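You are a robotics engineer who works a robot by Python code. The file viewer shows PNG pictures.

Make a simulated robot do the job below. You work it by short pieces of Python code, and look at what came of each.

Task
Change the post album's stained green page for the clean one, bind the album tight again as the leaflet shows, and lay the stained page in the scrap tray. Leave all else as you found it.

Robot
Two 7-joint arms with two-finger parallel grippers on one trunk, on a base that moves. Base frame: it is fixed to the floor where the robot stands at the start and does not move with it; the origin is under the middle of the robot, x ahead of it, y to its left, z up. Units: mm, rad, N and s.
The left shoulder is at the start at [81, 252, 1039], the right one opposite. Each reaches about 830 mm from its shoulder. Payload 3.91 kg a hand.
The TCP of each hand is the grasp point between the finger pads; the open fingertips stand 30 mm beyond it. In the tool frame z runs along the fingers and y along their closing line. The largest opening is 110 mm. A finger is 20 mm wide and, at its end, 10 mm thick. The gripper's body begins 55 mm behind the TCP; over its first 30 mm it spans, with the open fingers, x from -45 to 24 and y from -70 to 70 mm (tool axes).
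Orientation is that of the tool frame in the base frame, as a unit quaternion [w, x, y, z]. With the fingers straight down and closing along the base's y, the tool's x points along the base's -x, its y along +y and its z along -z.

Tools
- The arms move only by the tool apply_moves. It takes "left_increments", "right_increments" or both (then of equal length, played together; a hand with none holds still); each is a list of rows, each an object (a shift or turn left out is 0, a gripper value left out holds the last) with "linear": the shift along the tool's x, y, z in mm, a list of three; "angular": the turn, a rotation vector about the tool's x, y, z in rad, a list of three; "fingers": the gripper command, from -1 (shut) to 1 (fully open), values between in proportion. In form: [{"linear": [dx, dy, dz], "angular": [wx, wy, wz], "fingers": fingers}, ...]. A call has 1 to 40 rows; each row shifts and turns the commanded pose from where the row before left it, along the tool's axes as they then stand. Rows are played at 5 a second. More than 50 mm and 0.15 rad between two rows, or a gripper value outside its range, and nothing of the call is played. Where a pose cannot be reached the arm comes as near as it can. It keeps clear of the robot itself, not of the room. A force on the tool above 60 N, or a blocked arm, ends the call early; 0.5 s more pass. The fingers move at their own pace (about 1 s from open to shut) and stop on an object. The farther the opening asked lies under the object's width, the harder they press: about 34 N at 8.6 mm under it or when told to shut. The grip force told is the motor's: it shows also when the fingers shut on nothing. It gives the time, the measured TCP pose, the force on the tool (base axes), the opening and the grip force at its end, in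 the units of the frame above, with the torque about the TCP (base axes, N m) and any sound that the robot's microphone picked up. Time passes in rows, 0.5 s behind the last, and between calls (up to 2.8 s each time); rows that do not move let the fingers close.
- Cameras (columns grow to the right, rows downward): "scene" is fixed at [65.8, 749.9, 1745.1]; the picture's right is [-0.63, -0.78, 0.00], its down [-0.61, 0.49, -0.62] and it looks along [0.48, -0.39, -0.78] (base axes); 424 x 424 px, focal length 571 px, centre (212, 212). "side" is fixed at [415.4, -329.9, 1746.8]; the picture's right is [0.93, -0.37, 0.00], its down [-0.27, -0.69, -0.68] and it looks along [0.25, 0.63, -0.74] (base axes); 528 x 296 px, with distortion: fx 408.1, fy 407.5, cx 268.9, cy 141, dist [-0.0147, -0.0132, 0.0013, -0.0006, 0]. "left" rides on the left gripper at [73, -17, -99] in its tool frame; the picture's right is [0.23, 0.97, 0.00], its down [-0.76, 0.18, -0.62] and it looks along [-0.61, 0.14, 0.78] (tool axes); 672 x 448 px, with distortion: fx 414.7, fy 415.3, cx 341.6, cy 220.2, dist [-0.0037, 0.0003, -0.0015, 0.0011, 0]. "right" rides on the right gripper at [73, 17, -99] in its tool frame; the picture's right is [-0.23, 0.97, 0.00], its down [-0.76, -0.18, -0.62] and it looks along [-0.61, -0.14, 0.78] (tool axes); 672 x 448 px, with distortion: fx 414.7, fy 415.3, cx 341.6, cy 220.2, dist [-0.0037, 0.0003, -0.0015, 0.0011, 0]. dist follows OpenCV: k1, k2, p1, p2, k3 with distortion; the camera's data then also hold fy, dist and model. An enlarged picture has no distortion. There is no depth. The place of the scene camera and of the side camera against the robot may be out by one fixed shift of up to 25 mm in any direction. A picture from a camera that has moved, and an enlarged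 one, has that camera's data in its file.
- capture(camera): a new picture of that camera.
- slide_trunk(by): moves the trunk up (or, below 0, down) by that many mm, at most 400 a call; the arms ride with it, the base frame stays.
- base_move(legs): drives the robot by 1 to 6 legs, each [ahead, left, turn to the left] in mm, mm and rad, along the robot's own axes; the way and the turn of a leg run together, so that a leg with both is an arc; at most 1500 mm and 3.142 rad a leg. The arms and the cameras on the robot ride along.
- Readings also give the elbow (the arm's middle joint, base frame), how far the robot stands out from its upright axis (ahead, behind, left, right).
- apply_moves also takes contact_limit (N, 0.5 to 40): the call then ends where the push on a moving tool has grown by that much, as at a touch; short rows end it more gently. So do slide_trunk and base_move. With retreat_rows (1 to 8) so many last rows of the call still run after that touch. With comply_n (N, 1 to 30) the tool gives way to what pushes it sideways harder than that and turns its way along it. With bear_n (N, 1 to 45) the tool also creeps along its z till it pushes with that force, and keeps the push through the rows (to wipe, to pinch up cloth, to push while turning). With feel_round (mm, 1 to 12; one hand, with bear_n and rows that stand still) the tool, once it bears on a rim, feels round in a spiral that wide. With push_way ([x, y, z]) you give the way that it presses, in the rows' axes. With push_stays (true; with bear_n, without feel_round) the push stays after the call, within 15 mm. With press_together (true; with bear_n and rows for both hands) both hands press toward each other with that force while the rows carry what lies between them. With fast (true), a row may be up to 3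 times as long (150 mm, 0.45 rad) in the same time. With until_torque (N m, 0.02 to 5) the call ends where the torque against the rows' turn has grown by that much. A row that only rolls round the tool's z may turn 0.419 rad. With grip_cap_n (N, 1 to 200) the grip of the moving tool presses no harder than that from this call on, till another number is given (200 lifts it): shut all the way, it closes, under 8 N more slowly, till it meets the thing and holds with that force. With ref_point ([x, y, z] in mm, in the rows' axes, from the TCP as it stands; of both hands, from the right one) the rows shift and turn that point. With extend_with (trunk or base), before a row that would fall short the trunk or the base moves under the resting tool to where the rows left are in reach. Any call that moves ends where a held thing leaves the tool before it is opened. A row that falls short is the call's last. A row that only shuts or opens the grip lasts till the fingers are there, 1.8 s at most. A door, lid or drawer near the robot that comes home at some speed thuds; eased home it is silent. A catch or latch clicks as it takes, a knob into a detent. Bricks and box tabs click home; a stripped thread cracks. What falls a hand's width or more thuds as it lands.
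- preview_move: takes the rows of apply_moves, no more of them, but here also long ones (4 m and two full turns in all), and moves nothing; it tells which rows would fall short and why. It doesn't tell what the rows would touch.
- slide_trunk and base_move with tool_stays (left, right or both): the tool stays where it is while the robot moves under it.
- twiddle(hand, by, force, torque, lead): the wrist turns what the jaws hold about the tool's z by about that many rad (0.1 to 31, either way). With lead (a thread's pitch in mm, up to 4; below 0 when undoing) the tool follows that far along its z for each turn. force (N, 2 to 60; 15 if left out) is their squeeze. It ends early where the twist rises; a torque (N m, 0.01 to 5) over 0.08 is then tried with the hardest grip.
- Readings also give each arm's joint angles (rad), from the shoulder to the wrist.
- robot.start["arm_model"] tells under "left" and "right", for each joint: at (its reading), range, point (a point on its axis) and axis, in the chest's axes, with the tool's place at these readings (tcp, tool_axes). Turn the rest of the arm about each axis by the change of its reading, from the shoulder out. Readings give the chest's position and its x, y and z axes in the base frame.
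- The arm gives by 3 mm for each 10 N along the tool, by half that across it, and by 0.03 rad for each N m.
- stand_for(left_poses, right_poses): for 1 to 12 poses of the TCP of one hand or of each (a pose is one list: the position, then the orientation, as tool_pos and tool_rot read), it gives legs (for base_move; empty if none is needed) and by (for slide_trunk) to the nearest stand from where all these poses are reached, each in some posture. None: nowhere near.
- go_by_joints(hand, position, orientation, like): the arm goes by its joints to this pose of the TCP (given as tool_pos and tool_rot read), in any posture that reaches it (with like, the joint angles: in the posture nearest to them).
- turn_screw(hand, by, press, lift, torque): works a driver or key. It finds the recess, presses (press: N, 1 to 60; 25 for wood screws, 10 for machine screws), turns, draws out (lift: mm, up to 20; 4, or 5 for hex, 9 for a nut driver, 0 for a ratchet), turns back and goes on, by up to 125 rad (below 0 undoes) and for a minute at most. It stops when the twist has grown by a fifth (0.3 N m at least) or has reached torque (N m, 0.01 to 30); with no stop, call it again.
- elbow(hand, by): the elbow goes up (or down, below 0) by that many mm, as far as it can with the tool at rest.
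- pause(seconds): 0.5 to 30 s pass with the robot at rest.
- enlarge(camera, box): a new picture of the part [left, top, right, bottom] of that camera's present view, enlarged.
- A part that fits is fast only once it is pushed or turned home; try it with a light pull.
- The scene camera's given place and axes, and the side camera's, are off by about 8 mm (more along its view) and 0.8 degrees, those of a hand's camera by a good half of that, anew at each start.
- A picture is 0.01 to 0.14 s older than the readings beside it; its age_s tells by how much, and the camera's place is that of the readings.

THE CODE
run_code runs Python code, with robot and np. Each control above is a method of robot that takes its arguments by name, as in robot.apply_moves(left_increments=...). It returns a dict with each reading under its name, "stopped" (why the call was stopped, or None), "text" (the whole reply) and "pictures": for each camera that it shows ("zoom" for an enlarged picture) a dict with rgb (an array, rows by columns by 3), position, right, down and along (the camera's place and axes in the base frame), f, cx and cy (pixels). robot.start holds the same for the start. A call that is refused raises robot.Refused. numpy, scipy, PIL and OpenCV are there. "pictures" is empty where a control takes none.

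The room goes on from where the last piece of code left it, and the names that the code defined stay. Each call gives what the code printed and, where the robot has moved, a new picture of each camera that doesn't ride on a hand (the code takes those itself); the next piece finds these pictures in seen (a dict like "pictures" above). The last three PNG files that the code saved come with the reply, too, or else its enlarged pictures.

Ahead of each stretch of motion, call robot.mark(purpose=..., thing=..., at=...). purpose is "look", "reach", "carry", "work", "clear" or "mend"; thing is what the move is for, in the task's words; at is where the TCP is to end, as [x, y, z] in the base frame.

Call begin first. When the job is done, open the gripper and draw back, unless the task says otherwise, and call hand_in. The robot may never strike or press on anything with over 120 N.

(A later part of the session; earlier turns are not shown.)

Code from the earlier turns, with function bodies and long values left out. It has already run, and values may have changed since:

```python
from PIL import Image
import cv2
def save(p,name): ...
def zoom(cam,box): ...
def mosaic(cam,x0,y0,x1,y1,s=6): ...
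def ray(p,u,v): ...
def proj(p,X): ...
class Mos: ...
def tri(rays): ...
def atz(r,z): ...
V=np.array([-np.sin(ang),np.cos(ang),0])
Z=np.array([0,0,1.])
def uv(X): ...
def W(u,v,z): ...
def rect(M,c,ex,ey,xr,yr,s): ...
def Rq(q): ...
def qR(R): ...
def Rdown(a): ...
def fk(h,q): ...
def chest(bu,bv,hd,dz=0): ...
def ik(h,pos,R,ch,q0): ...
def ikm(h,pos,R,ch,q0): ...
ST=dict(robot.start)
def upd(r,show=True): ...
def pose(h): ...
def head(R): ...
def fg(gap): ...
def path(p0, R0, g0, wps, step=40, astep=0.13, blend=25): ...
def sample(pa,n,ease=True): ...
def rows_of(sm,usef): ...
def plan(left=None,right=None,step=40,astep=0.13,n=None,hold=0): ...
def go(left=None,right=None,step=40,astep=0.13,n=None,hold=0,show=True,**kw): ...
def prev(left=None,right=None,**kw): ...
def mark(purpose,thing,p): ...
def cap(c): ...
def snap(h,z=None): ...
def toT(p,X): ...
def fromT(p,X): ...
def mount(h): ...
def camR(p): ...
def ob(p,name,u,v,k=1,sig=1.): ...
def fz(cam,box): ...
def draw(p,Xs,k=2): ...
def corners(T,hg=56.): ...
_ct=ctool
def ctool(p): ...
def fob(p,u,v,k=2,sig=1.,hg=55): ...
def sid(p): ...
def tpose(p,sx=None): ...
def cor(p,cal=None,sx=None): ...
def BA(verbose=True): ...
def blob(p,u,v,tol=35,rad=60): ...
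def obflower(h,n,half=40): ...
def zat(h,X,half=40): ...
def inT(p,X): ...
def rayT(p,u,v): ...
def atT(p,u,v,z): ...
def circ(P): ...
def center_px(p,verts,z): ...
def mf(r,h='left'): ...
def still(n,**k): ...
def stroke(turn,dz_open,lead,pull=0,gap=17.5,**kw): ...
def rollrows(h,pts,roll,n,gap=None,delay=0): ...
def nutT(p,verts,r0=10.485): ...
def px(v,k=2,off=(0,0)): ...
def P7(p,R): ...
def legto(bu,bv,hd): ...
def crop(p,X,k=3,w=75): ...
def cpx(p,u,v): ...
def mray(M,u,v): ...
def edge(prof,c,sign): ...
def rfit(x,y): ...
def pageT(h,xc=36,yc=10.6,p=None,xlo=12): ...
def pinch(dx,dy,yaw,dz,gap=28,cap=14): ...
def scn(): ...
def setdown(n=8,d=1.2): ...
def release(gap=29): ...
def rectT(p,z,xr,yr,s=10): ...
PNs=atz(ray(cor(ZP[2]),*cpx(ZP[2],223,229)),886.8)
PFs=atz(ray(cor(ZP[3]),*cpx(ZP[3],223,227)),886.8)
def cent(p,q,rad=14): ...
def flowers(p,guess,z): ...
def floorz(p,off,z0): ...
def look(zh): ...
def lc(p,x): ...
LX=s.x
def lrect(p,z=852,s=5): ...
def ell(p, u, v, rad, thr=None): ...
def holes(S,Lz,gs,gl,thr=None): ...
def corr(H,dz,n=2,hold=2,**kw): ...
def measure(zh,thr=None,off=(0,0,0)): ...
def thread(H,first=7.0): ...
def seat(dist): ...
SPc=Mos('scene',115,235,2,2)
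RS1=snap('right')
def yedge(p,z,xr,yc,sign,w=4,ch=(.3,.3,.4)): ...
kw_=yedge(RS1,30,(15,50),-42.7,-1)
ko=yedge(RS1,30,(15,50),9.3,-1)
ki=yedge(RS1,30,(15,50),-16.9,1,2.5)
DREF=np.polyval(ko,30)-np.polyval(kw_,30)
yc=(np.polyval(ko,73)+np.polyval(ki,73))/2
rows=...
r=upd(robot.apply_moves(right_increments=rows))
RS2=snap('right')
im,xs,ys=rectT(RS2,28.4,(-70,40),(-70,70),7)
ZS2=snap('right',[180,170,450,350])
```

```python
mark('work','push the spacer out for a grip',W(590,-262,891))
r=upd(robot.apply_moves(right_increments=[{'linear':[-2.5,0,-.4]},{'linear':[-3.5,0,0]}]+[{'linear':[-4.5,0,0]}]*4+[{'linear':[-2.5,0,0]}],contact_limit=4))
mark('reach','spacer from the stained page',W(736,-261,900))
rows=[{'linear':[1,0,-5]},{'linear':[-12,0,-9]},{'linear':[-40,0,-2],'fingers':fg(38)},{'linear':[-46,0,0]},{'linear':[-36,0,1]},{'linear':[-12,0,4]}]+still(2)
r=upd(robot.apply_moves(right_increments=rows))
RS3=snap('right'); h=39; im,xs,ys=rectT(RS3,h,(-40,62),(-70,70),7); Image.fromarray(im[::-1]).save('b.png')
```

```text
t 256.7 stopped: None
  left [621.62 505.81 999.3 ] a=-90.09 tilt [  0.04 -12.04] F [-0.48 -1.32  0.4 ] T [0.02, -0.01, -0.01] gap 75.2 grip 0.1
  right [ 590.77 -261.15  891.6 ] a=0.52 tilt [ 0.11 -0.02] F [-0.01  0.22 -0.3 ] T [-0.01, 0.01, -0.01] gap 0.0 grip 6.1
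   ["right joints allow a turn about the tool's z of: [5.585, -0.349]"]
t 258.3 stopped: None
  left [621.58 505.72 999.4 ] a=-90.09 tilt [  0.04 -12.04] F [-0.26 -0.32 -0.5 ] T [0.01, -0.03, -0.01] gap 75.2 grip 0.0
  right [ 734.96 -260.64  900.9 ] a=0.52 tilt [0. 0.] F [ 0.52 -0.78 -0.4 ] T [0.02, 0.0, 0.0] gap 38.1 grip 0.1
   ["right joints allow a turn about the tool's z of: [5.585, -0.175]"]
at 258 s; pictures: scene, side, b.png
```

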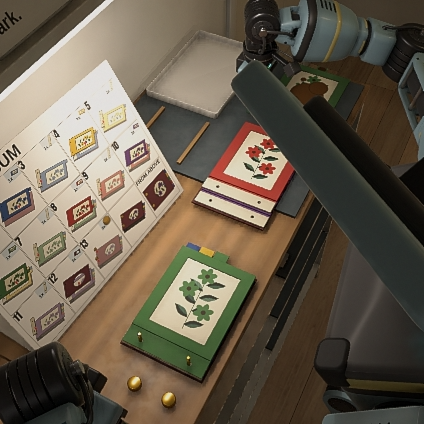

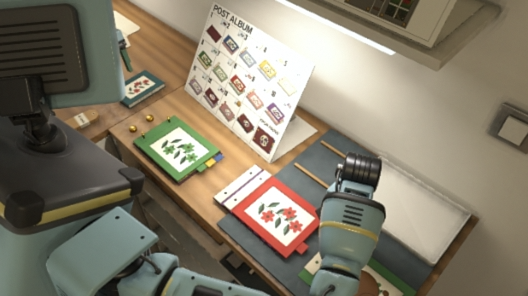

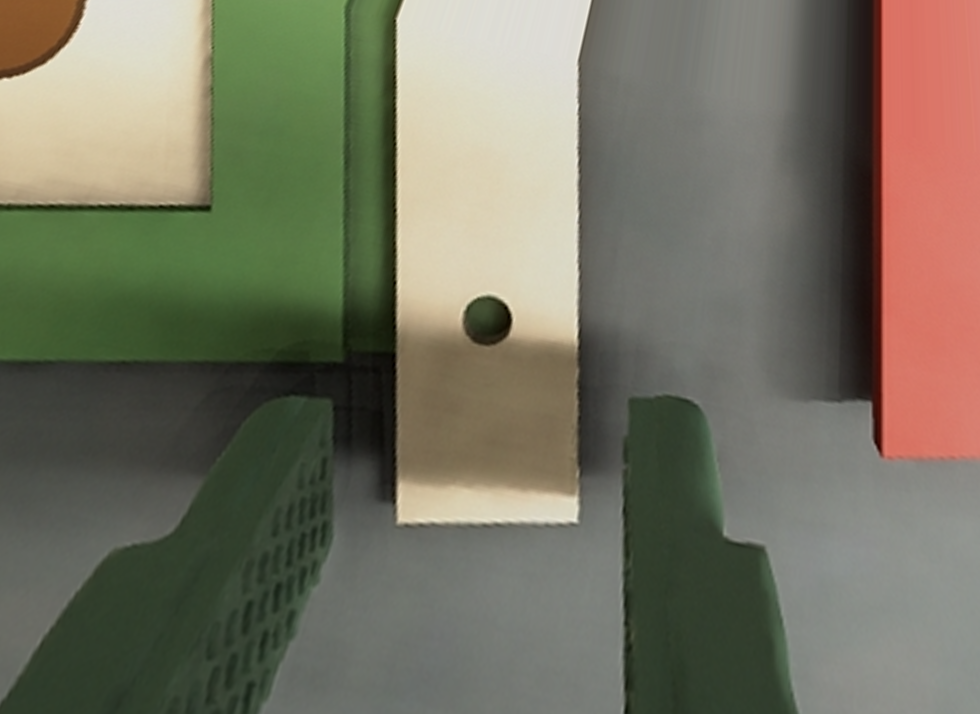

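```python
mark('reach','spacer from the stained page',W(736.8,-261,890))
rows=[{'linear':[-1.3,-.2,4],'fingers':fg(32)},{'linear':[-.6,-.1,4]},{'linear':[0,0,2.5]},{'linear':[0,0,1.3]},{'linear':[0,0,0]},{'fingers':-1}]+still(2)
r=upd(robot.apply_moves(right_increments=rows,grip_cap_n=13))
def spT():
    p=snap('right',[220,10,490,190]); ko=yedge(p,27.5,(14,45),13,-1,3,(.4,.3,0)); ki=yedge(p,27.5,(20,45),-13,1,3,(.4,.3,0)); w=np.polyval(ko,30)-np.polyval(ki,30)
    print('edges',ko*[57.3,1],ki*[57.3,1],'width',w,'top z',(27.5+96)*26.03/w-96); return p
p1=spT()
assert 24<ST['right_finger_gap']<27
mark('carry','spacer',W(736.8,-261,915))
r=upd(robot.apply_moves(right_increments=[{'linear':[0,0,-d]} for d in (3,7,10,6)]))
p2=spT(); Image.fromarray(np.hstack([p1['rgb'],p2['rgb']])).save('a.png')
```

```text
t 260.4 stopped: None
  left [621.62 505.81 999.2 ] a=-90.09 tilt [  0.04 -12.04] F [-0.07 -0.41 -0.7 ] T [0.01, 0.0, 0.02] gap 75.2 grip 0.0
  right [ 737.82 -260.61  890.1 ] a=0.52 tilt [ 0.11 -0.02] F [-0.8  -0.08  0.4 ] T [0.02, -0.03, -0.02] gap 25.4 grip 12.9
   ["right joints allow a turn about the tool's z of: [5.585, -0.175]"]
edges [-0.15 13.04] [ -0.15 -13.13] width 26.165565940388152 top z 26.860136383975785
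t 261.6 stopped: None
  left [621.62 505.81 999.2 ] a=-90.09 tilt [  0.04 -12.04] F [-0.06 -0.85  0.1 ] T [-0.03, -0.02, 0.02] gap 75.2 grip 0.1
  right [ 738.32 -259.74  915.4 ] a=0.52 tilt [ 0.11 -0.02] F [ 0.22  0.01 -0.1 ] T [-0.01, 0.03, 0.01] gap 25.4 grip 13.5
   ["right joints allow a turn about the tool's z of: [5.585, -0.175]"]
edges [-0.16 13.07] [ -0.13 -13.12] width 26.18593192140019 top z 26.76458251129931
at 262 s; pictures: scene, side, a.png
```

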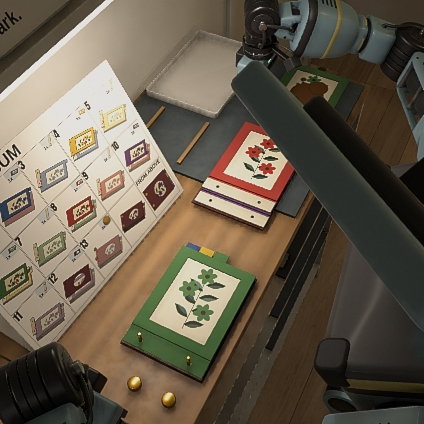

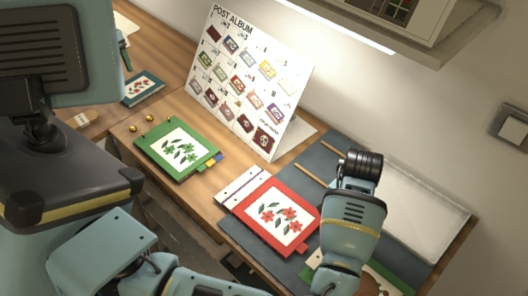

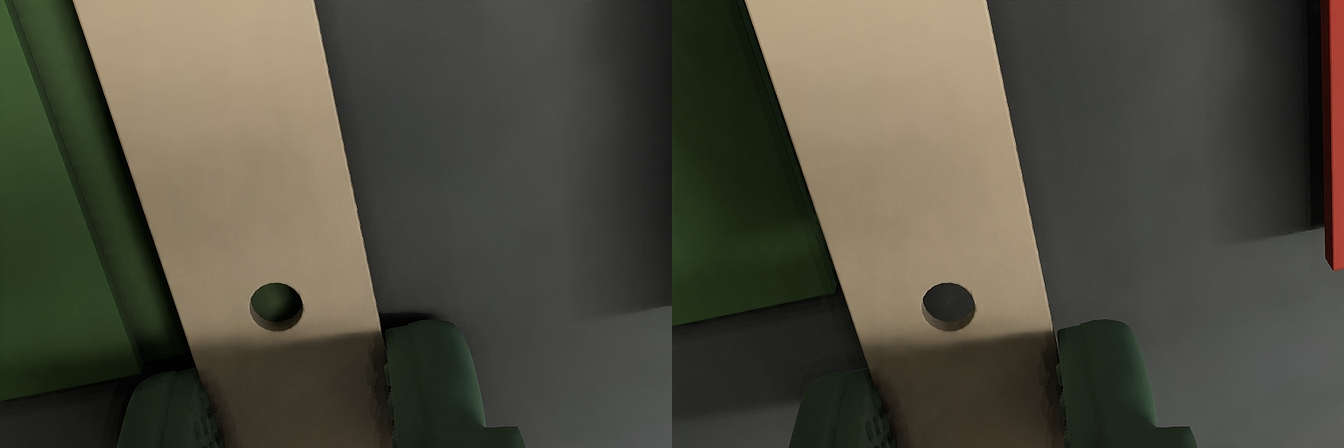

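```python
e=ell(p2,277,307,25); print(e,atT(p2,e[0],e[1],27))
pH=W(686,340.7,922.5)
mark('carry','spacer',pH)
kw=dict(right=[(W(725,-225,930),None,None),(W(680,-30,936),None,None),(W(684,310,935),Rdown(0.5),None),(W(686,340,929),None,None),(pH,None,None)],step=38,hold=2)
r=robot.preview_move(**plan(**kw))['text']; print(r); assert r.startswith('every')
r=go(**kw); print(r['right_joint angles'])
p=snap('right'); zh=tpose(p)[0][2]-27; print(uv(tpose(p)[0]))
S,Lz=look(zh)
```

```text
(276.15814208984375, 313.6811828613281, (55.507511138916016, 64.4873046875)) [16.83 -0.23 27.  ]
every row is in reach
t 265.8 stopped: None
  left [621.58 505.72 999.3 ] a=-90.09 tilt [  0.04 -12.04] F [ 0.13  0.05 -0.5 ] T [0.02, -0.04, -0.01] gap 75.2 grip 0.0
  right [686.31 341.42 923.5 ] a=0.41 tilt [-0.25 -0.06] F [ 0.23 -0.21  0.3 ] T [0.01, -0.02, -0.04] gap 25.4 grip 13.1
   ["right joints allow a turn about the tool's z of: [4.712, -1.222]"]
[2.22, -0.133, -1.438, 1.161, -1.555, 1.71, -1.717]
[686.21 340.92 923.25]
at 266 s; pictures: scene, side, a.png
```

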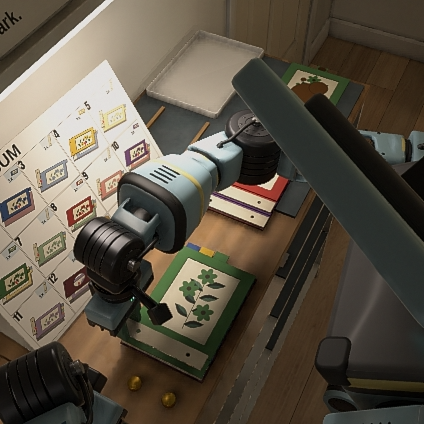

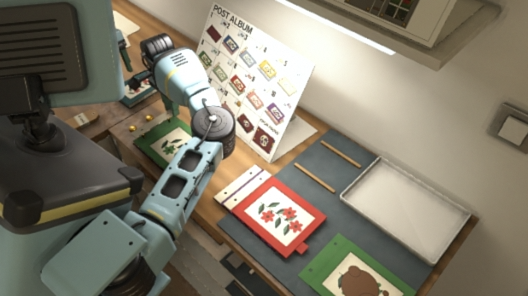

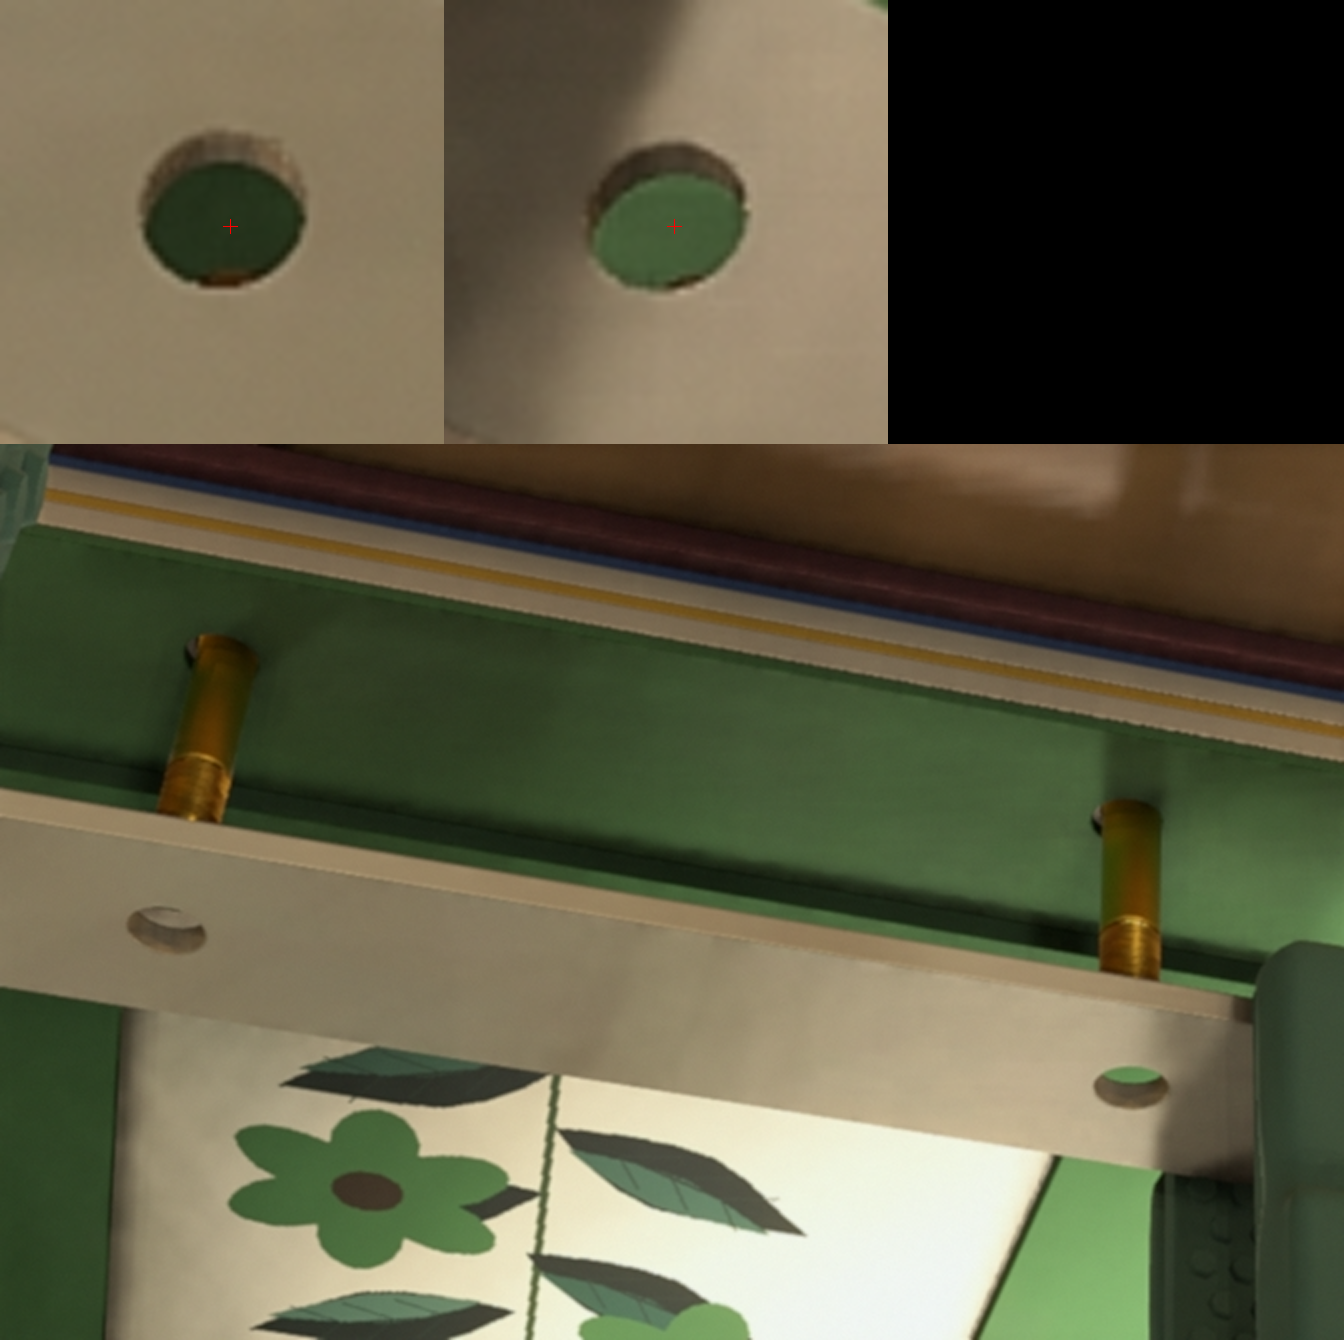

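```python
def tips(M):
    out=[]
    for X in(PNs,PFs):
        for p in (sum(M.t,[]) if hasattr(M,'t') else M):
            p['cam']='scene'; q=proj(cor(p),X)[0]
            if 10<q[0]<414 and 10<q[1]<414:
                im=cv2.resize(p['rgb'][int(q[1])-14:int(q[1])+14,int(q[0])-14:int(q[0])+14].astype(np.float32),None,fx=6,fy=6,interpolation=cv2.INTER_CUBIC)
                c=im[80:88,80:88].mean((0,1)); m=(np.linalg.norm(im-c,axis=2)<75).astype(np.uint8); n,l=cv2.connectedComponents(m); mm=l==l[84,84]; yy,xx=np.nonzero(mm)
                u=int(q[0])-14+(xx.mean()+.5)/6-.5; v=int(q[1])-14+(yy.mean()+.5)/6-.5
                Y=atz(ray(cor(p),u,v),886.8); print('tip',uv(Y),uv(Y-X),mm.sum()/36); out.append(Y); break
    return out
PNs,PFs=tips(SPc)
def pick(S,Lz,a,b):
    H=[]
    for p,x,y in zip(S,a,b):
        r1=ray(cor(p),*cpx(p,*x)); X,e=tri([r1,ray(lc(Lz,LX),*px([y])[0])]); H.append(atz(r1,X[2])); print(e)
    print('hole-post',uv(H[0]-PNs),uv(H[1]-PFs),np.linalg.norm(H[0]-H[1])); return H
H=pick(S,Lz,[(223,209),(223,217)],[(166.5,486),(1131,643)])
mark('carry','spacer',W(685.8,340.8,918))
dz=(H[0][2]+H[1][2])/2-886.8-3.1-1.5
corr(H,dz)
S,Lz=look(886.8+4.4)
```

```text
tip [578.3  339.72 886.8 ] [ 0.1  -0.04  0.  ] 170.30555555555554
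tip [668.17 340.52 886.8 ] [0.11 0.01 0.  ] 160.88888888888889
[0.11, 0.11]
[0.06, 0.06]
hole-post [ 0.49 -0.46  9.61] [ 0.47 -0.33  9.17] 89.84879864755041
shift [-0.48  0.39 -4.79] yaw 0.0
at 267 s; pictures: scene, side, a.png
```

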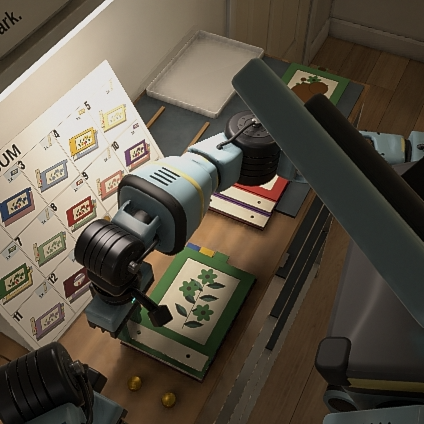

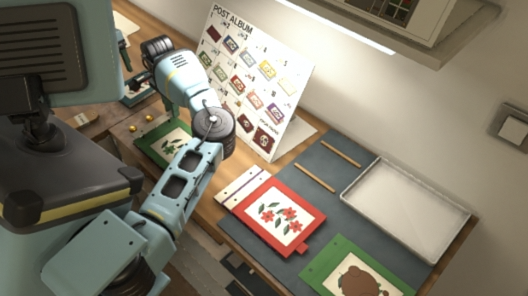

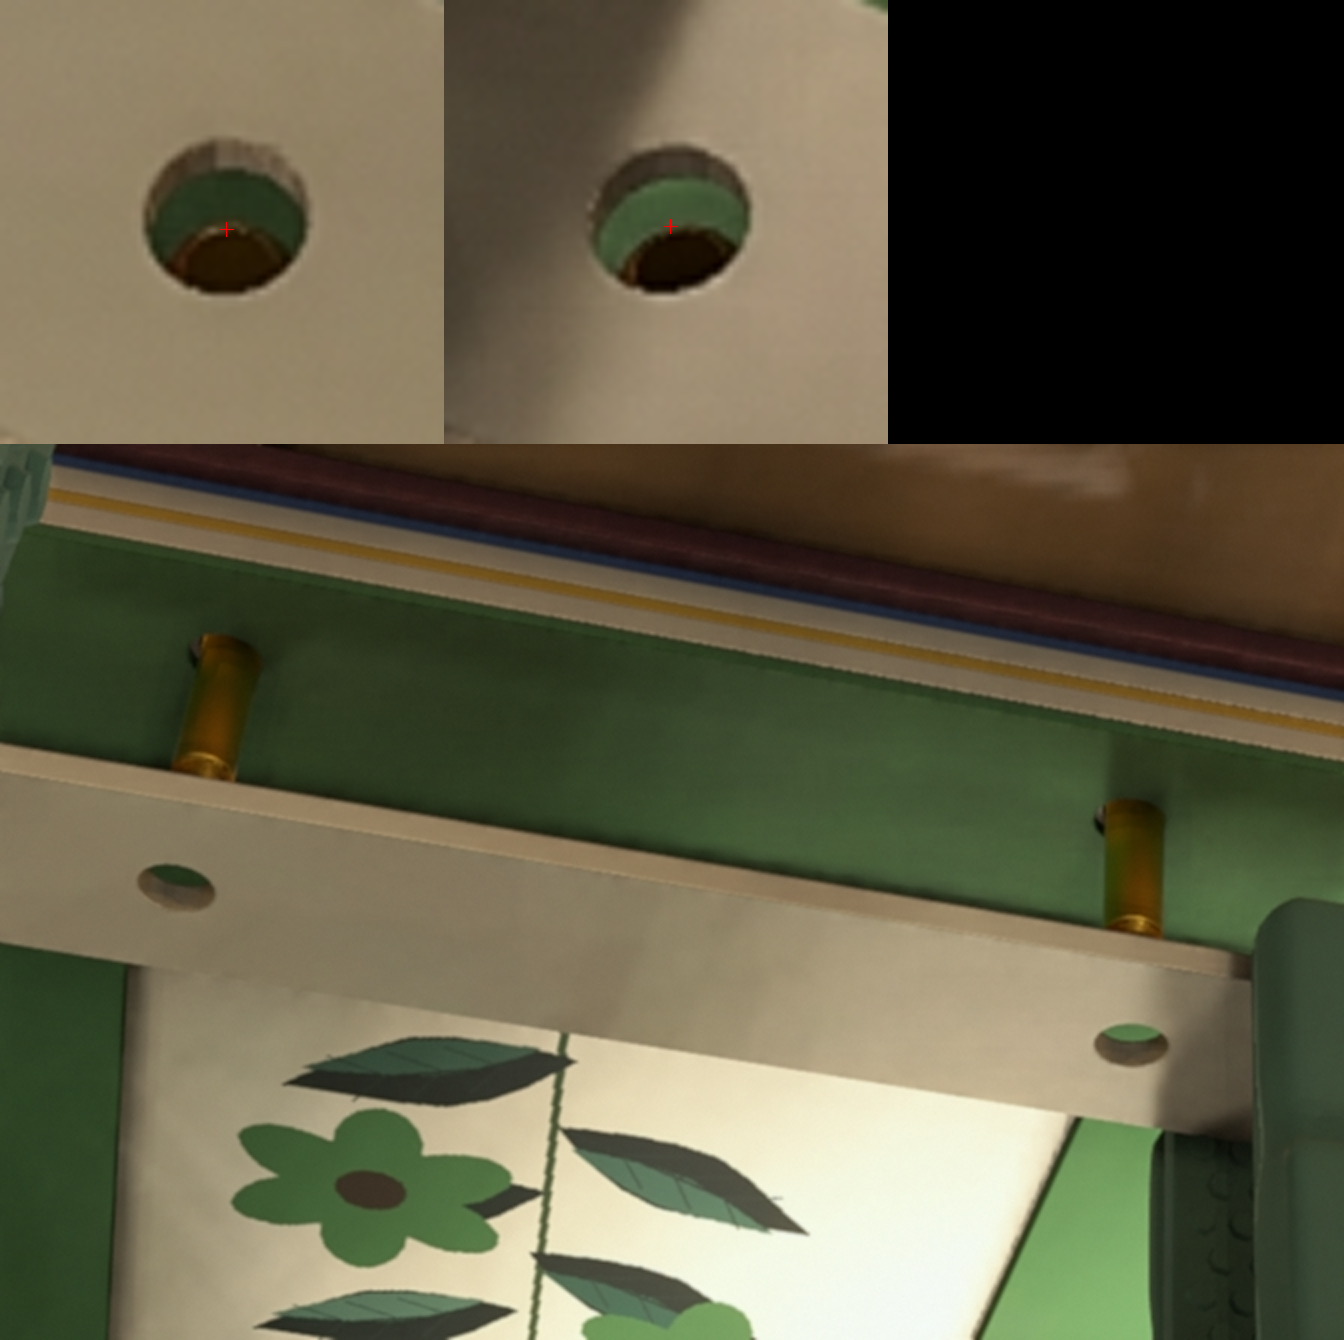

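```python
H=pick(S,Lz,[(227,216),(226,219)],[(177,444),(1131,600)])
ztop=(H[0][2]+H[1][2])/2
mark('carry','spacer',W(685.7,341,897.5))
r=thread(H,8); print(r['stopped'],uv(r['right_contact_force']))
S,Lz=look(ztop-8)
```

```text
[0.02, 0.02]
[0.07, 0.07]
hole-post [ 0.1  -0.31  5.03] [ 0.12 -0.22  4.53] 89.89517771333628
shift [-0.11  0.27  0.  ]
None [ 0.6  -0.38  0.7 ]
at 268 s; pictures: scene, side, a.png
```

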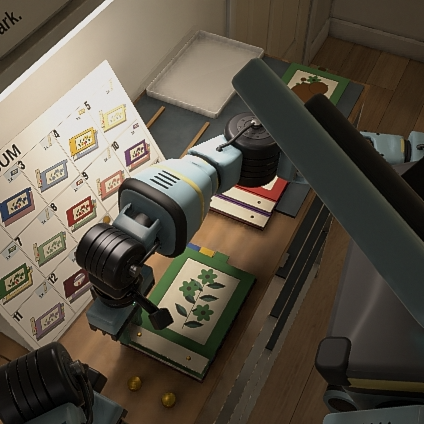

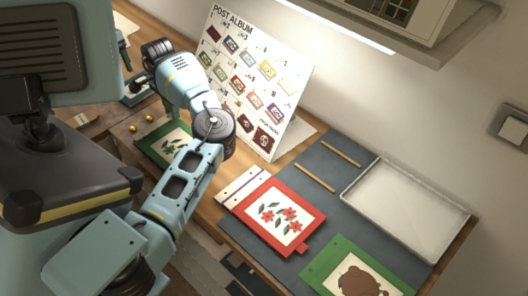

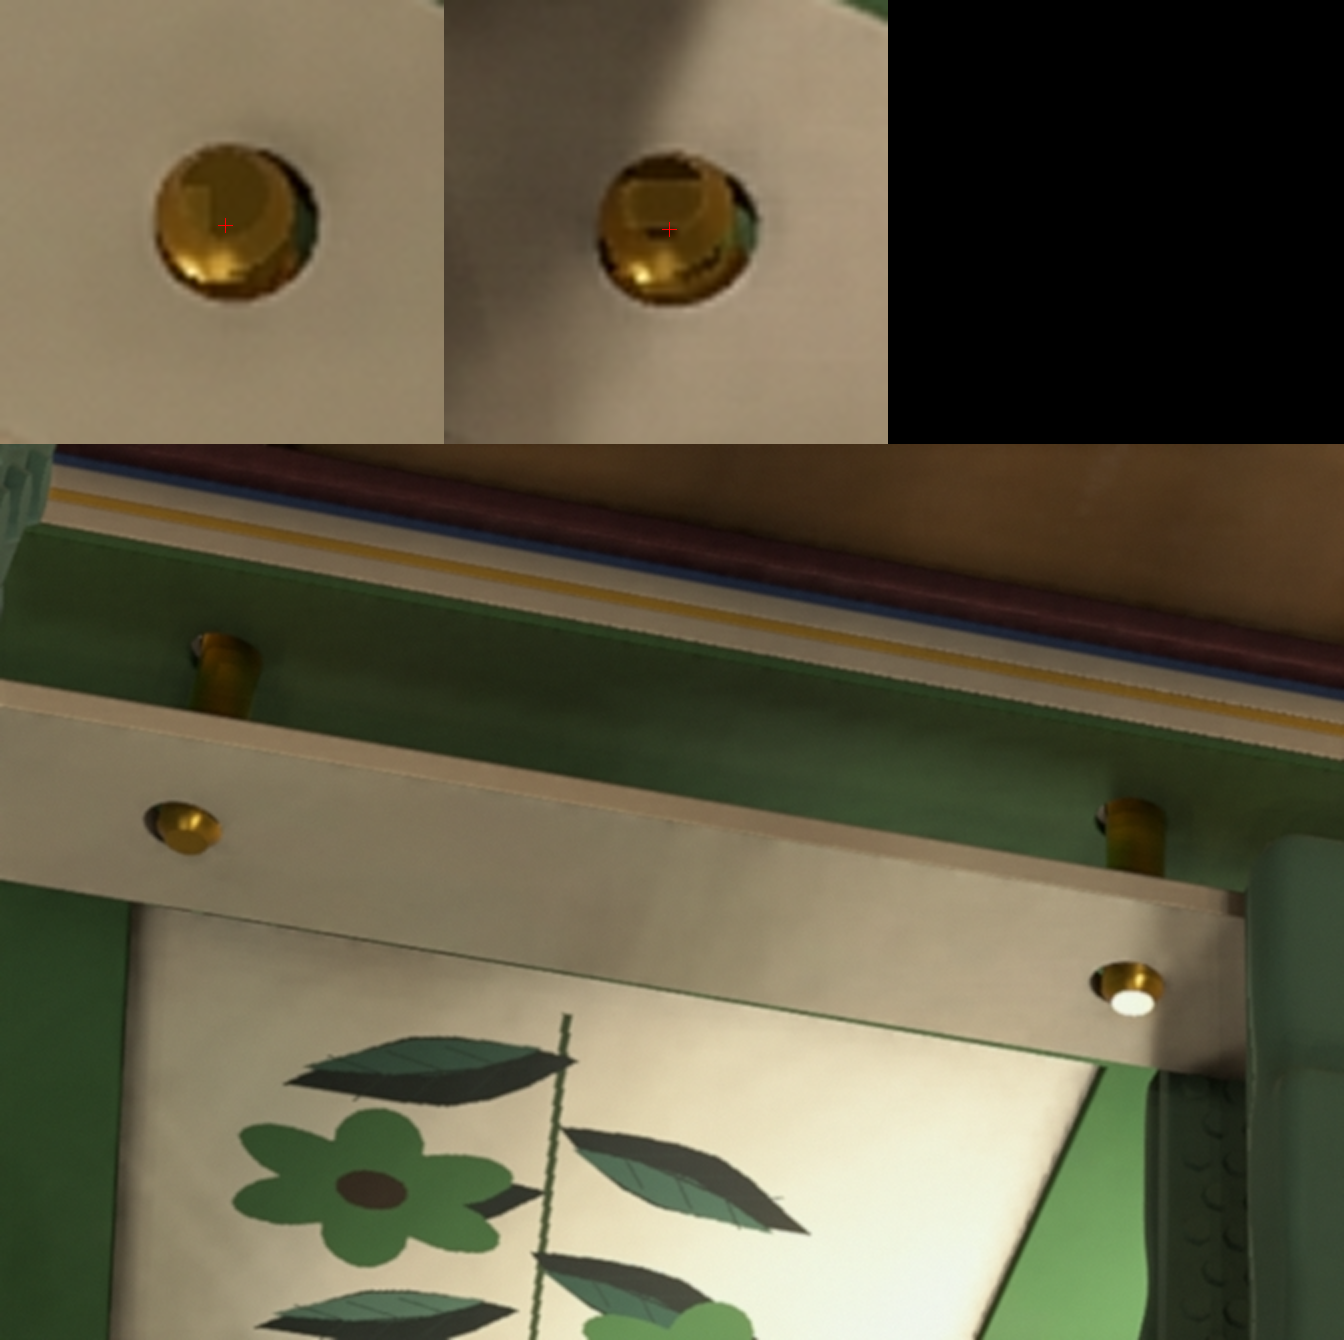

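```python
def seat(dist,du=0,dv=0):
    n=int((dist-3)//3.5); p,R=pose('right')
    rows=[{'linear':(R.T@W(du/n,dv/n,-(dist-3)/n)).tolist()}]*n+[{'linear':(R.T@-Z).tolist()}]*6
    r=upd(robot.apply_moves(right_increments=rows,contact_limit=2.5),False); print(r['stopped'],uv(r['right_tool_pos']),uv(r['right_contact_force']),r['right_ft_torque']); return r
r=seat(13.4,.6)
assert uv(r['right_tool_pos'])[2]<899.5
mark('clear','spacer',W(686,341,925))
upd(robot.apply_moves(right_increments=[{'fingers':fg(33)},{'linear':[0,0,-6]},{'linear':[0,0,-14]},{'linear':[0,0,-8]}]),False)
pP=W(595.7,-84.2,909)
mark('reach','red page',pP)
kw=dict(right=[(W(675,300,934),Rdown(-8),32),(W(598,-60,928),Rdown(-86),32),(pP,Rdown(-89.2),32)],step=38,astep=.135,hold=2)
r=robot.preview_move(**plan(**kw))['text']; print(r); assert r.startswith('every')
r=go(**kw)
RP0=snap('right'); zf=floorz(RP0,[0,0],41.5); x,y,a1,a2,p=pageT(zf-3,36,10)
SPc=scn(); t_=tips(SPc); Lz=zat('left',W(623,338,872),55)
Image.fromarray(np.vstack([np.hstack([p['rgb'],Lz['rgb']]),cv2.copyMakeBorder(SPc.rgb,0,0,0,496,0)])).save('a.png')
```

```text
stopped in row 7 (right hand): the force on the tool changed by as much as was asked; the commanded pose now lies on the row's line, as far along as the tool got [687.38 340.39 897.2 ] [-0.5   0.11  1.7 ] [-0.02, -0.05, 0.02]
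every row is in reach
t 274.7 stopped: None
  left [621.66 505.9  999.2 ] a=-89.82 tilt [  0.   -11.95] F [-0.07 -0.41  0.4 ] T [-0.01, 0.02, -0.03] gap 75.2 grip 0.3
  right [594.72 -84.74 908.6 ] a=-89.39 tilt [ 0.22 -0.13] F [-0.25  0.66  0.1 ] T [0.01, -0.01, 0.03] gap 32.3 grip 0.1
   ["right joints allow a turn about the tool's z of: [3.316, -2.618]"]
[(np.float64(453.21750406834826), np.float64(174.30888934092758), np.float64(307.25)), (np.float64(562.9865598516949), np.float64(215.08322298728814), np.float64(236.0))] 40.65624623740339 [array([-16.32,  40.63,  40.66]), array([-46.74,  84.4 ,  40.66])]
corner x 36.58 y 11.60  yaw(long) 0.06 yaw(short) -0.08  res 0.01 0.01
tip [578.25 339.72 886.8 ] [-0.05 -0.    0.  ] 171.33333333333334
tip [669.39 339.4  886.8 ] [ 1.22 -1.12 -0.  ] 453.19444444444446
at 275 s; pictures: scene, side, a.png
```

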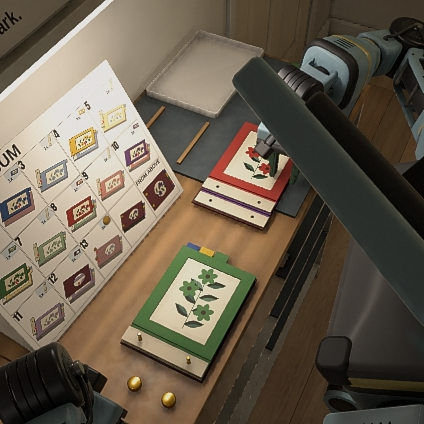

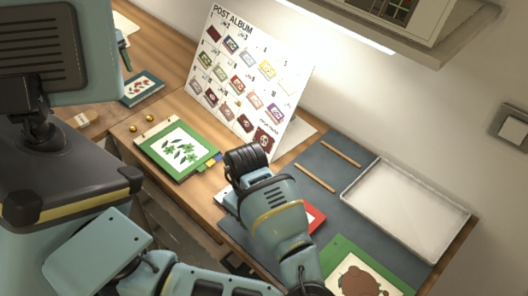

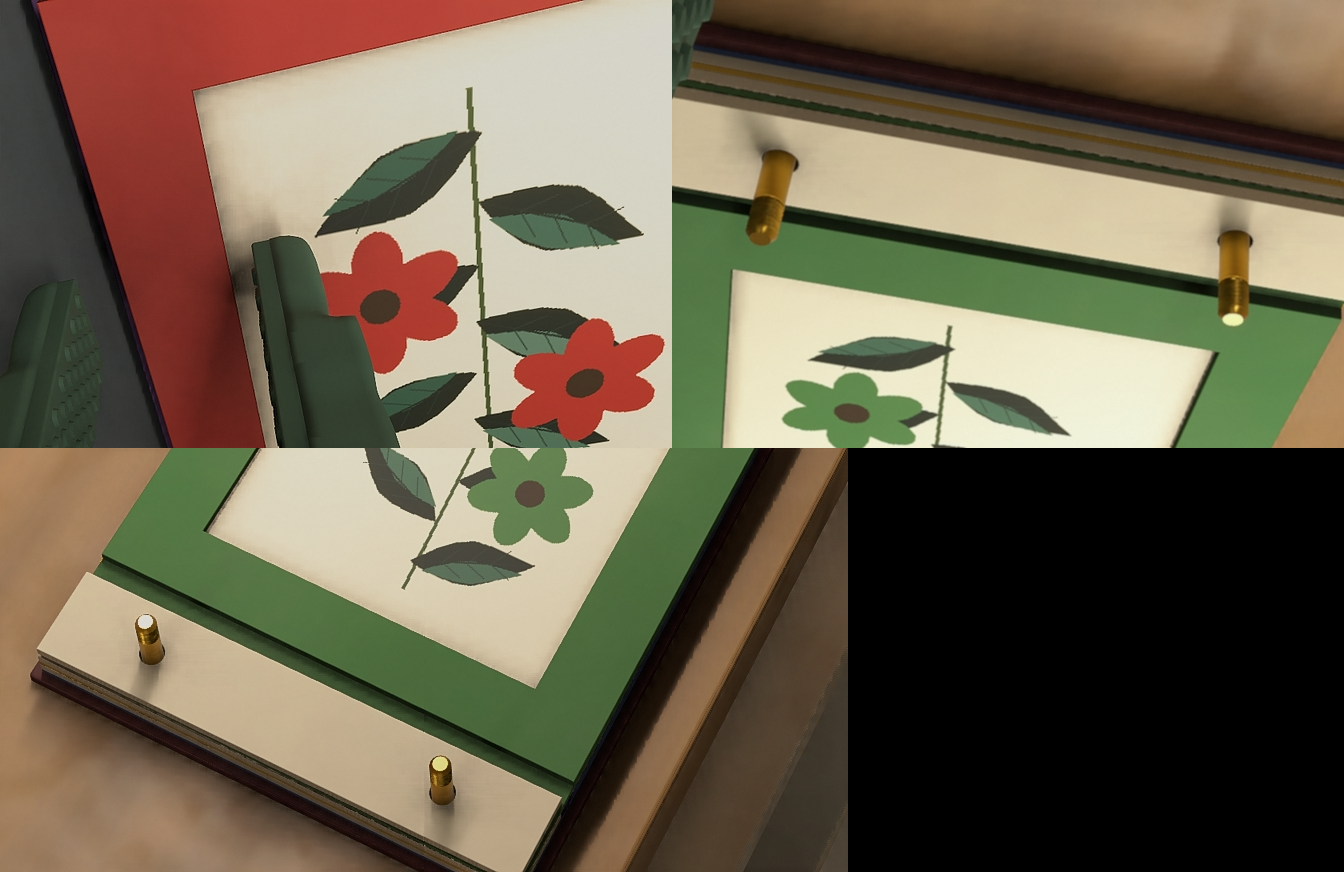

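```python
mark('reach','red page',W(595.3,-84.7,898))
pinch(0,.6,0,10.7)
x,y,a1,a2,p=pageT(27)
assert 19.5<ST['right_finger_gap']<22
def tohover(x,first):
    pH=W(560.3,265.0+37.3-x,922)
    kw=dict(right=[(first+[0,0,10],None,None),(first+W(-3,25,29),None,None),(W(565,225,934),Rdown(-89.45),None),(W(560.5,pH@V-2,930),None,None),(pH,None,None)],step=26,hold=2)
    r=robot.preview_move(**plan(**kw))['text']; assert r.startswith('every'),r
    return go(**kw)
mark('carry','red page with its spacer',W(560.3,266,922))
tohover(x,pose('right')[0])
x,y,a1,a2,p=pageT(27); zh=tpose(p)[0][2]-27; S,Lz=look(zh)
```

```text
stopped in row 9 (right hand): the force on the tool changed by as much as was asked; the commanded pose now lies on the row's line, as far along as the tool got [595.   -85.09 897.3 ] [0.53 0.2  1.6 ]
t 278.4 stopped: None
  left [621.62 505.81 999.2 ] a=-89.99 tilt [  0.05 -12.05] F [-0.08 -0.18 -0.1 ] T [-0.02, 0.03, -0.01] gap 75.2 grip 0.0
  right [595.   -85.09 897.3 ] a=-89.39 tilt [0.07 0.32] F [-0.63  0.06  0.  ] T [-0.01, -0.04, 0.0] gap 20.8 grip 13.2
   ["right joints allow a turn about the tool's z of: [3.316, -2.618]"]
[0.1  0.18 0.15]
corner x 35.75 y 11.02  yaw(long) 0.13 yaw(short) -0.02  res 0.01 0.01
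t 282.3 stopped: None
  left [621.58 505.72 999.2 ] a=-89.99 tilt [  0.05 -12.05] F [-1.07 -0.18 -0.1 ] T [0.0, 0.01, -0.02] gap 75.2 grip 0.0
  right [560.65 267.26 920.7 ] a=-89.30 tilt [-0.1  -0.06] F [-0.71 -0.12  0.1 ] T [-0.02, 0.04, 0.0] gap 20.8 grip 12.8
   ["right joints allow a turn about the tool's z of: [2.967, -3.316]"]
corner x 35.78 y 10.96  yaw(long) 0.03 yaw(short) -0.04  res 0.01 0.00
at 282 s; pictures: scene, side, a.png
```

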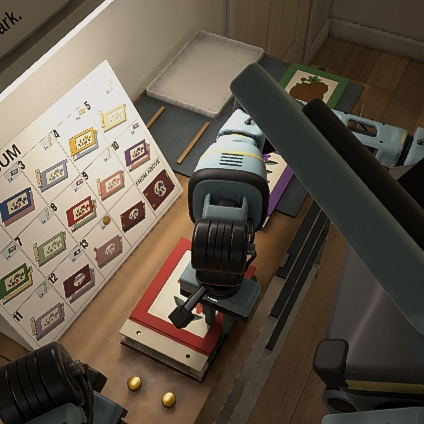

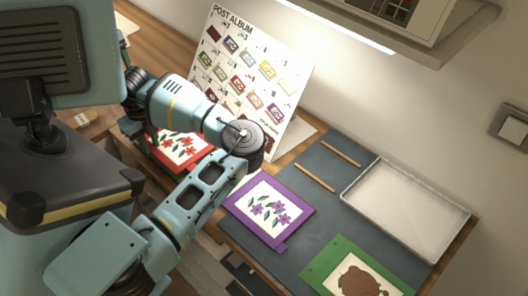

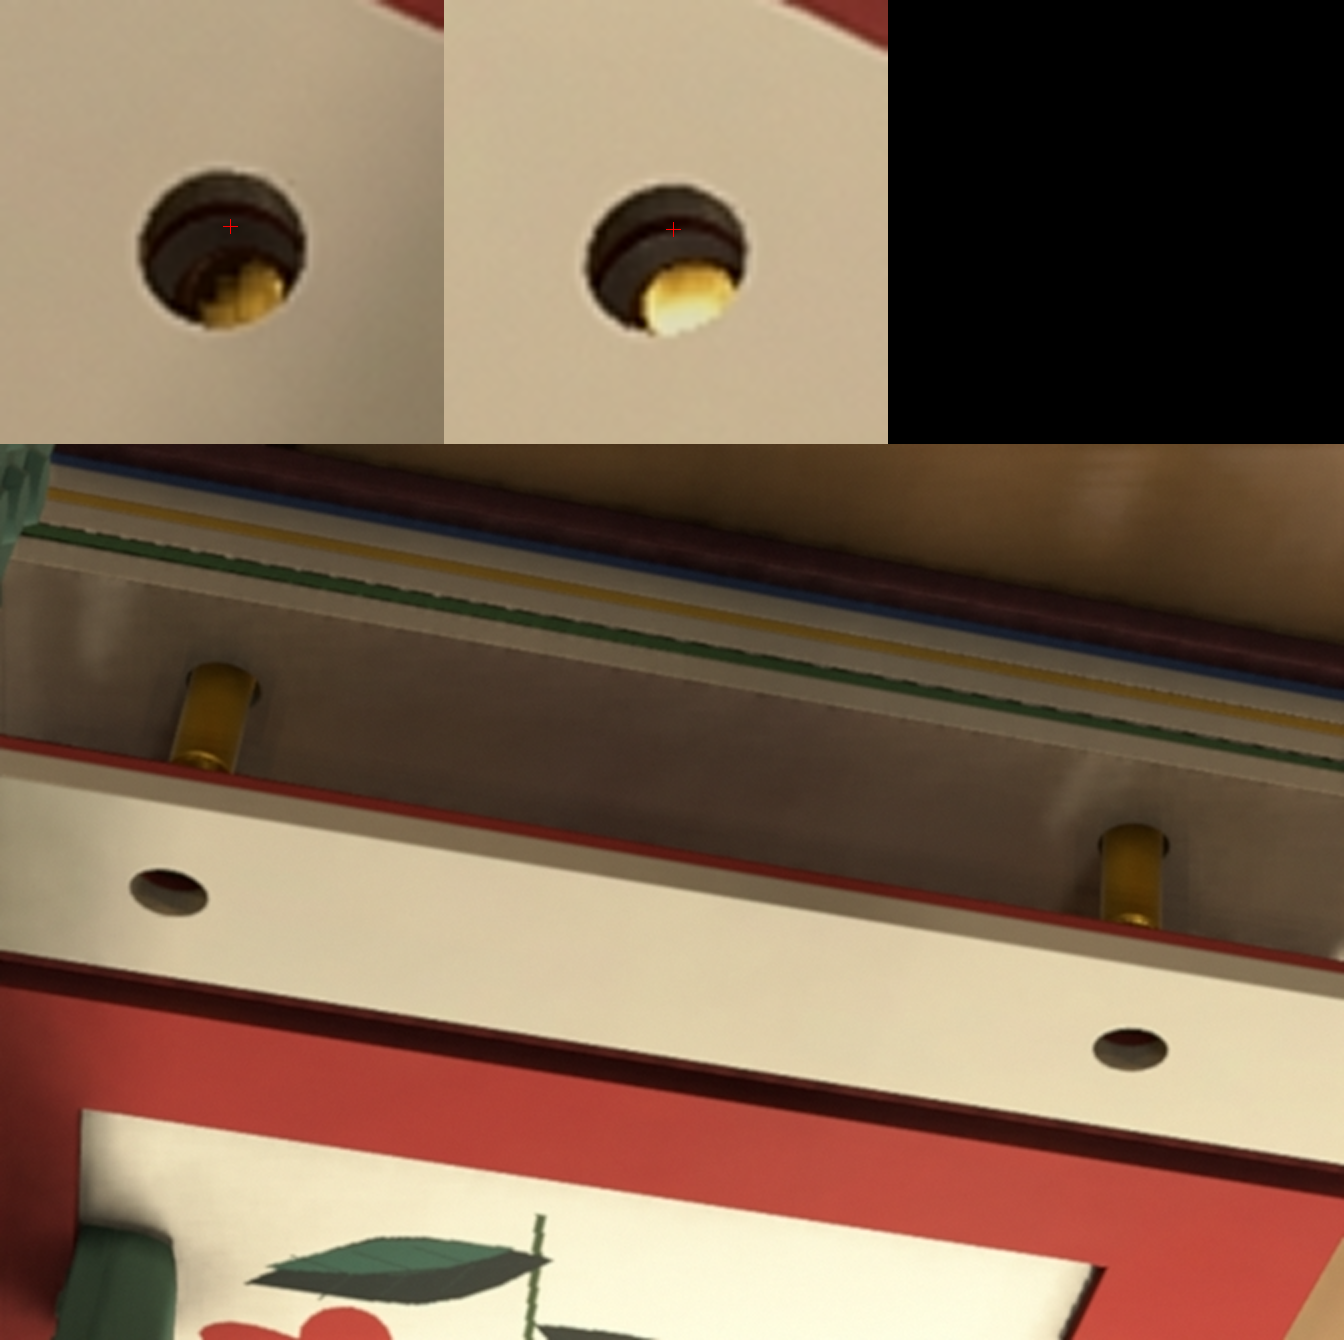

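```python
H=pick(S,Lz,[(222,250),(223,260)],[(169,448),(1130,605)])
ztop=(H[0][2]+H[1][2])/2
assert np.linalg.norm((H[0]-PNs)[:2])<1.3 and np.linalg.norm((H[1]-PFs)[:2])<1.3
mark('carry','red page with its spacer',W(560.3,266.5,898.5))
r=thread([h-W(.25,0,0) for h in H],9); print(r['stopped'],uv(r['right_contact_force']))
S,Lz=look(ztop-9)
```

```text
[0.12, 0.12]
[0.07, 0.07]
hole-post [-0.09  0.9   6.55] [-0.14  0.97  5.96] 89.82405211631878
shift [ 0.36 -0.94  0.  ]
None [-0.29 -0.64  0.4 ]
at 284 s; pictures: scene, side, a.png
```

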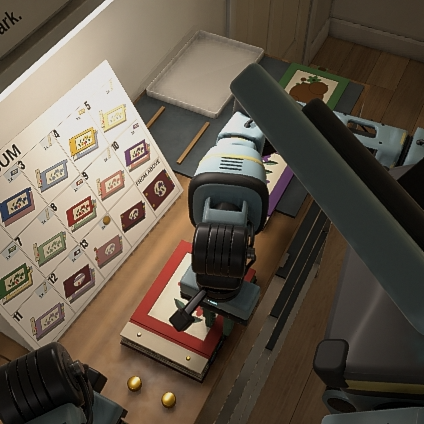

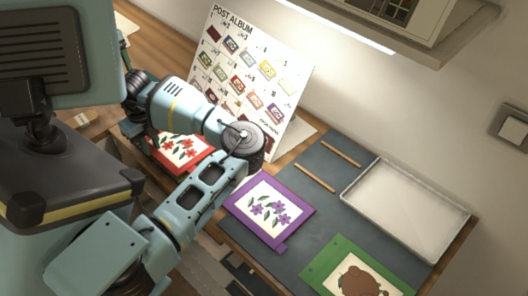

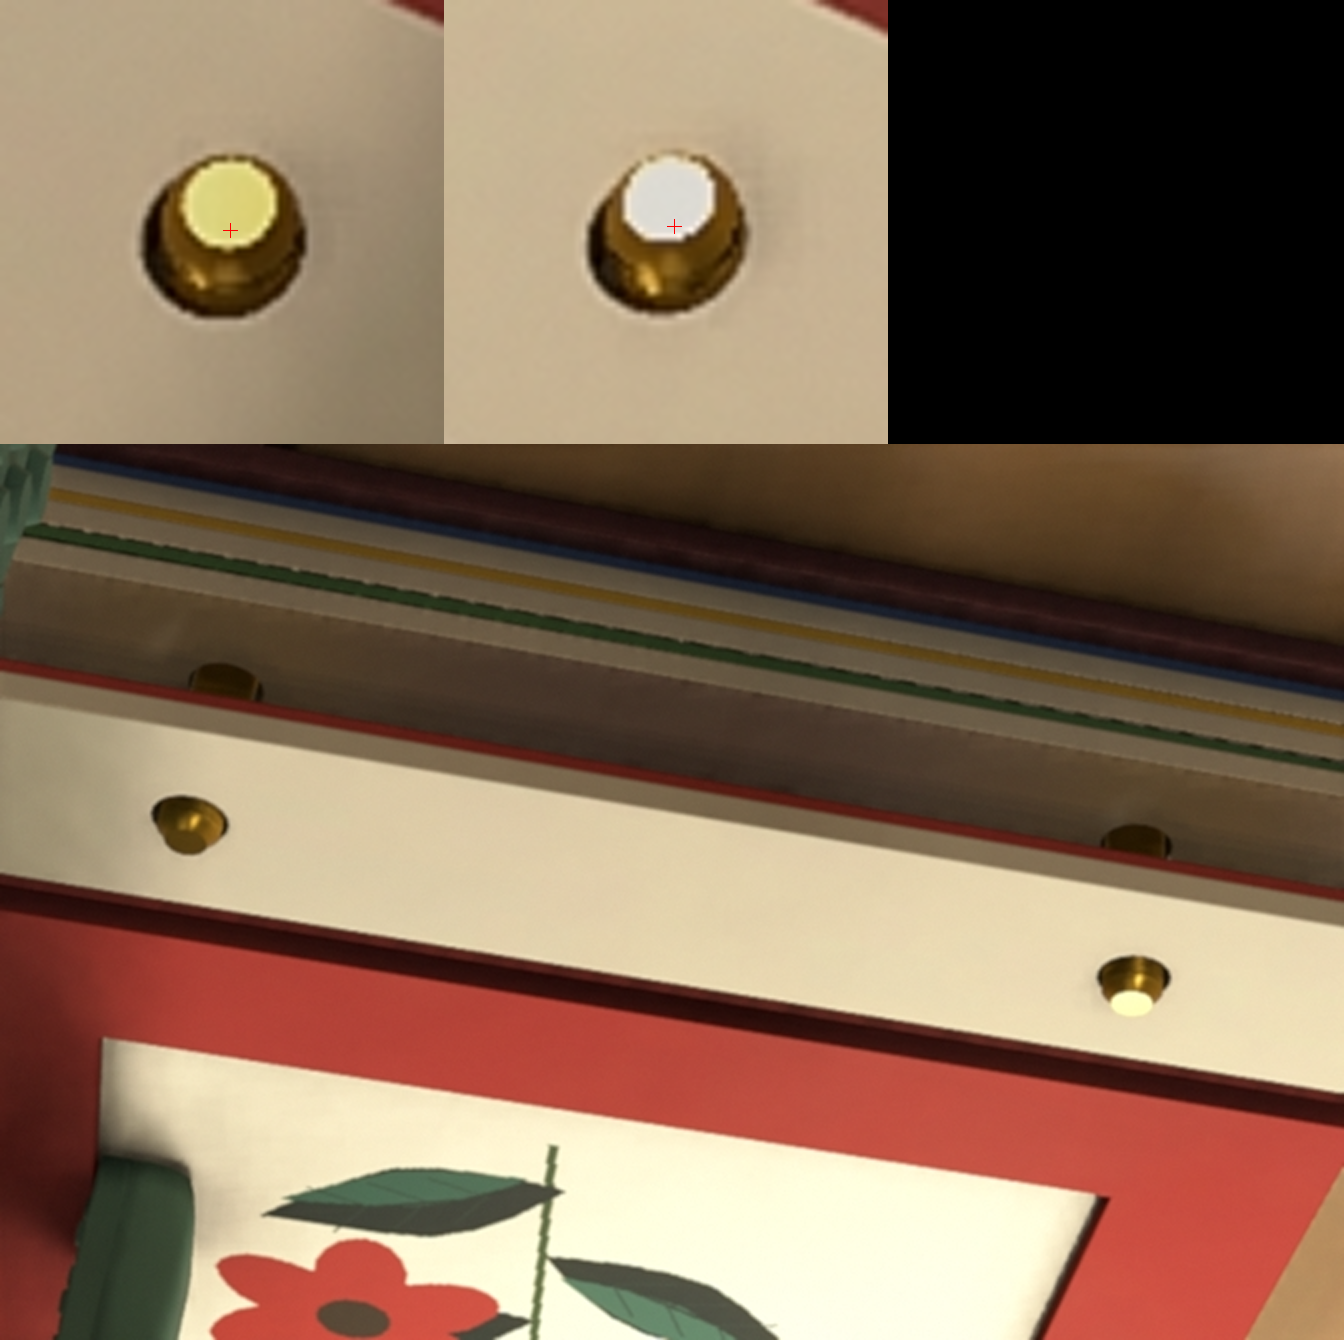

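```python
r=seat(ztop-9-871.6,0,-.3)
assert uv(r['right_tool_pos'])[2]<900.8
mark('clear','red page',W(560.6,266,913))
release()
pP=W(594.2,-49.7,905)
mark('reach','purple page',pP)
kw=dict(right=[(W(565,240,928),None,32),(W(593,-30,924),None,32),(pP,Rdown(-89.55),32)],step=38,hold=2)
r=go(**kw)
RP0=snap('right'); zf=floorz(RP0,[0,0],41.5); x,y,a1,a2,p=pageT(zf-3,36,10)
SPc=scn(); t_=tips(SPc); Lz=zat('left',W(623,338,872),55)
Image.fromarray(np.vstack([np.hstack([p['rgb'],Lz['rgb']]),cv2.copyMakeBorder(SPc.rgb,0,0,0,496,0)])).save('a.png')
```

```text
stopped in row 2 (right hand): the force on the tool changed by as much as was asked; the commanded pose now lies on the row's line, as far along as the tool got [560.61 266.19 909.9 ] [0.5  0.87 0.2 ] [-0.02, 0.04, -0.01]
Traceback (most recent call last):
  File "code81", line 3, in <module>
    assert uv(r['right_tool_pos'])[2]<900.8
           ^^^^^^^^^^^^^^^^^^^^^^^^^^^^^^^^
AssertionError
at 285 s; pictures: scene, side
```

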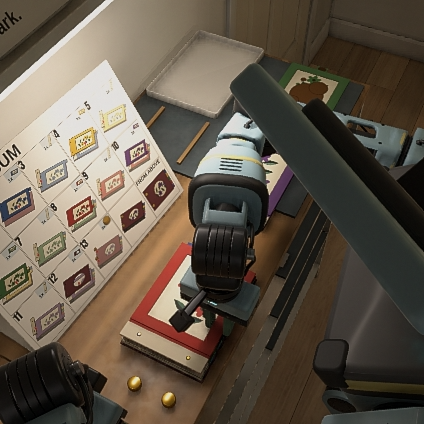

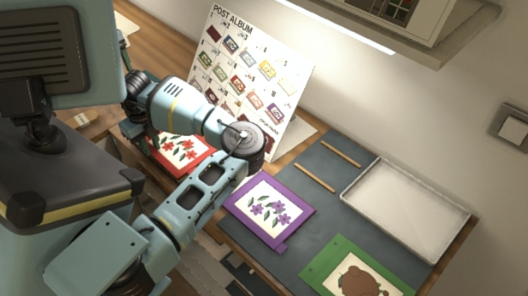

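```python
x,y,a1,a2,p=pageT(27); S,Lz=look(882.5)
```

```text
corner x 35.04 y 10.94  yaw(long) -0.01 yaw(short) 0.15  res 0.01 0.00
at 285 s; pictures: a.png
```

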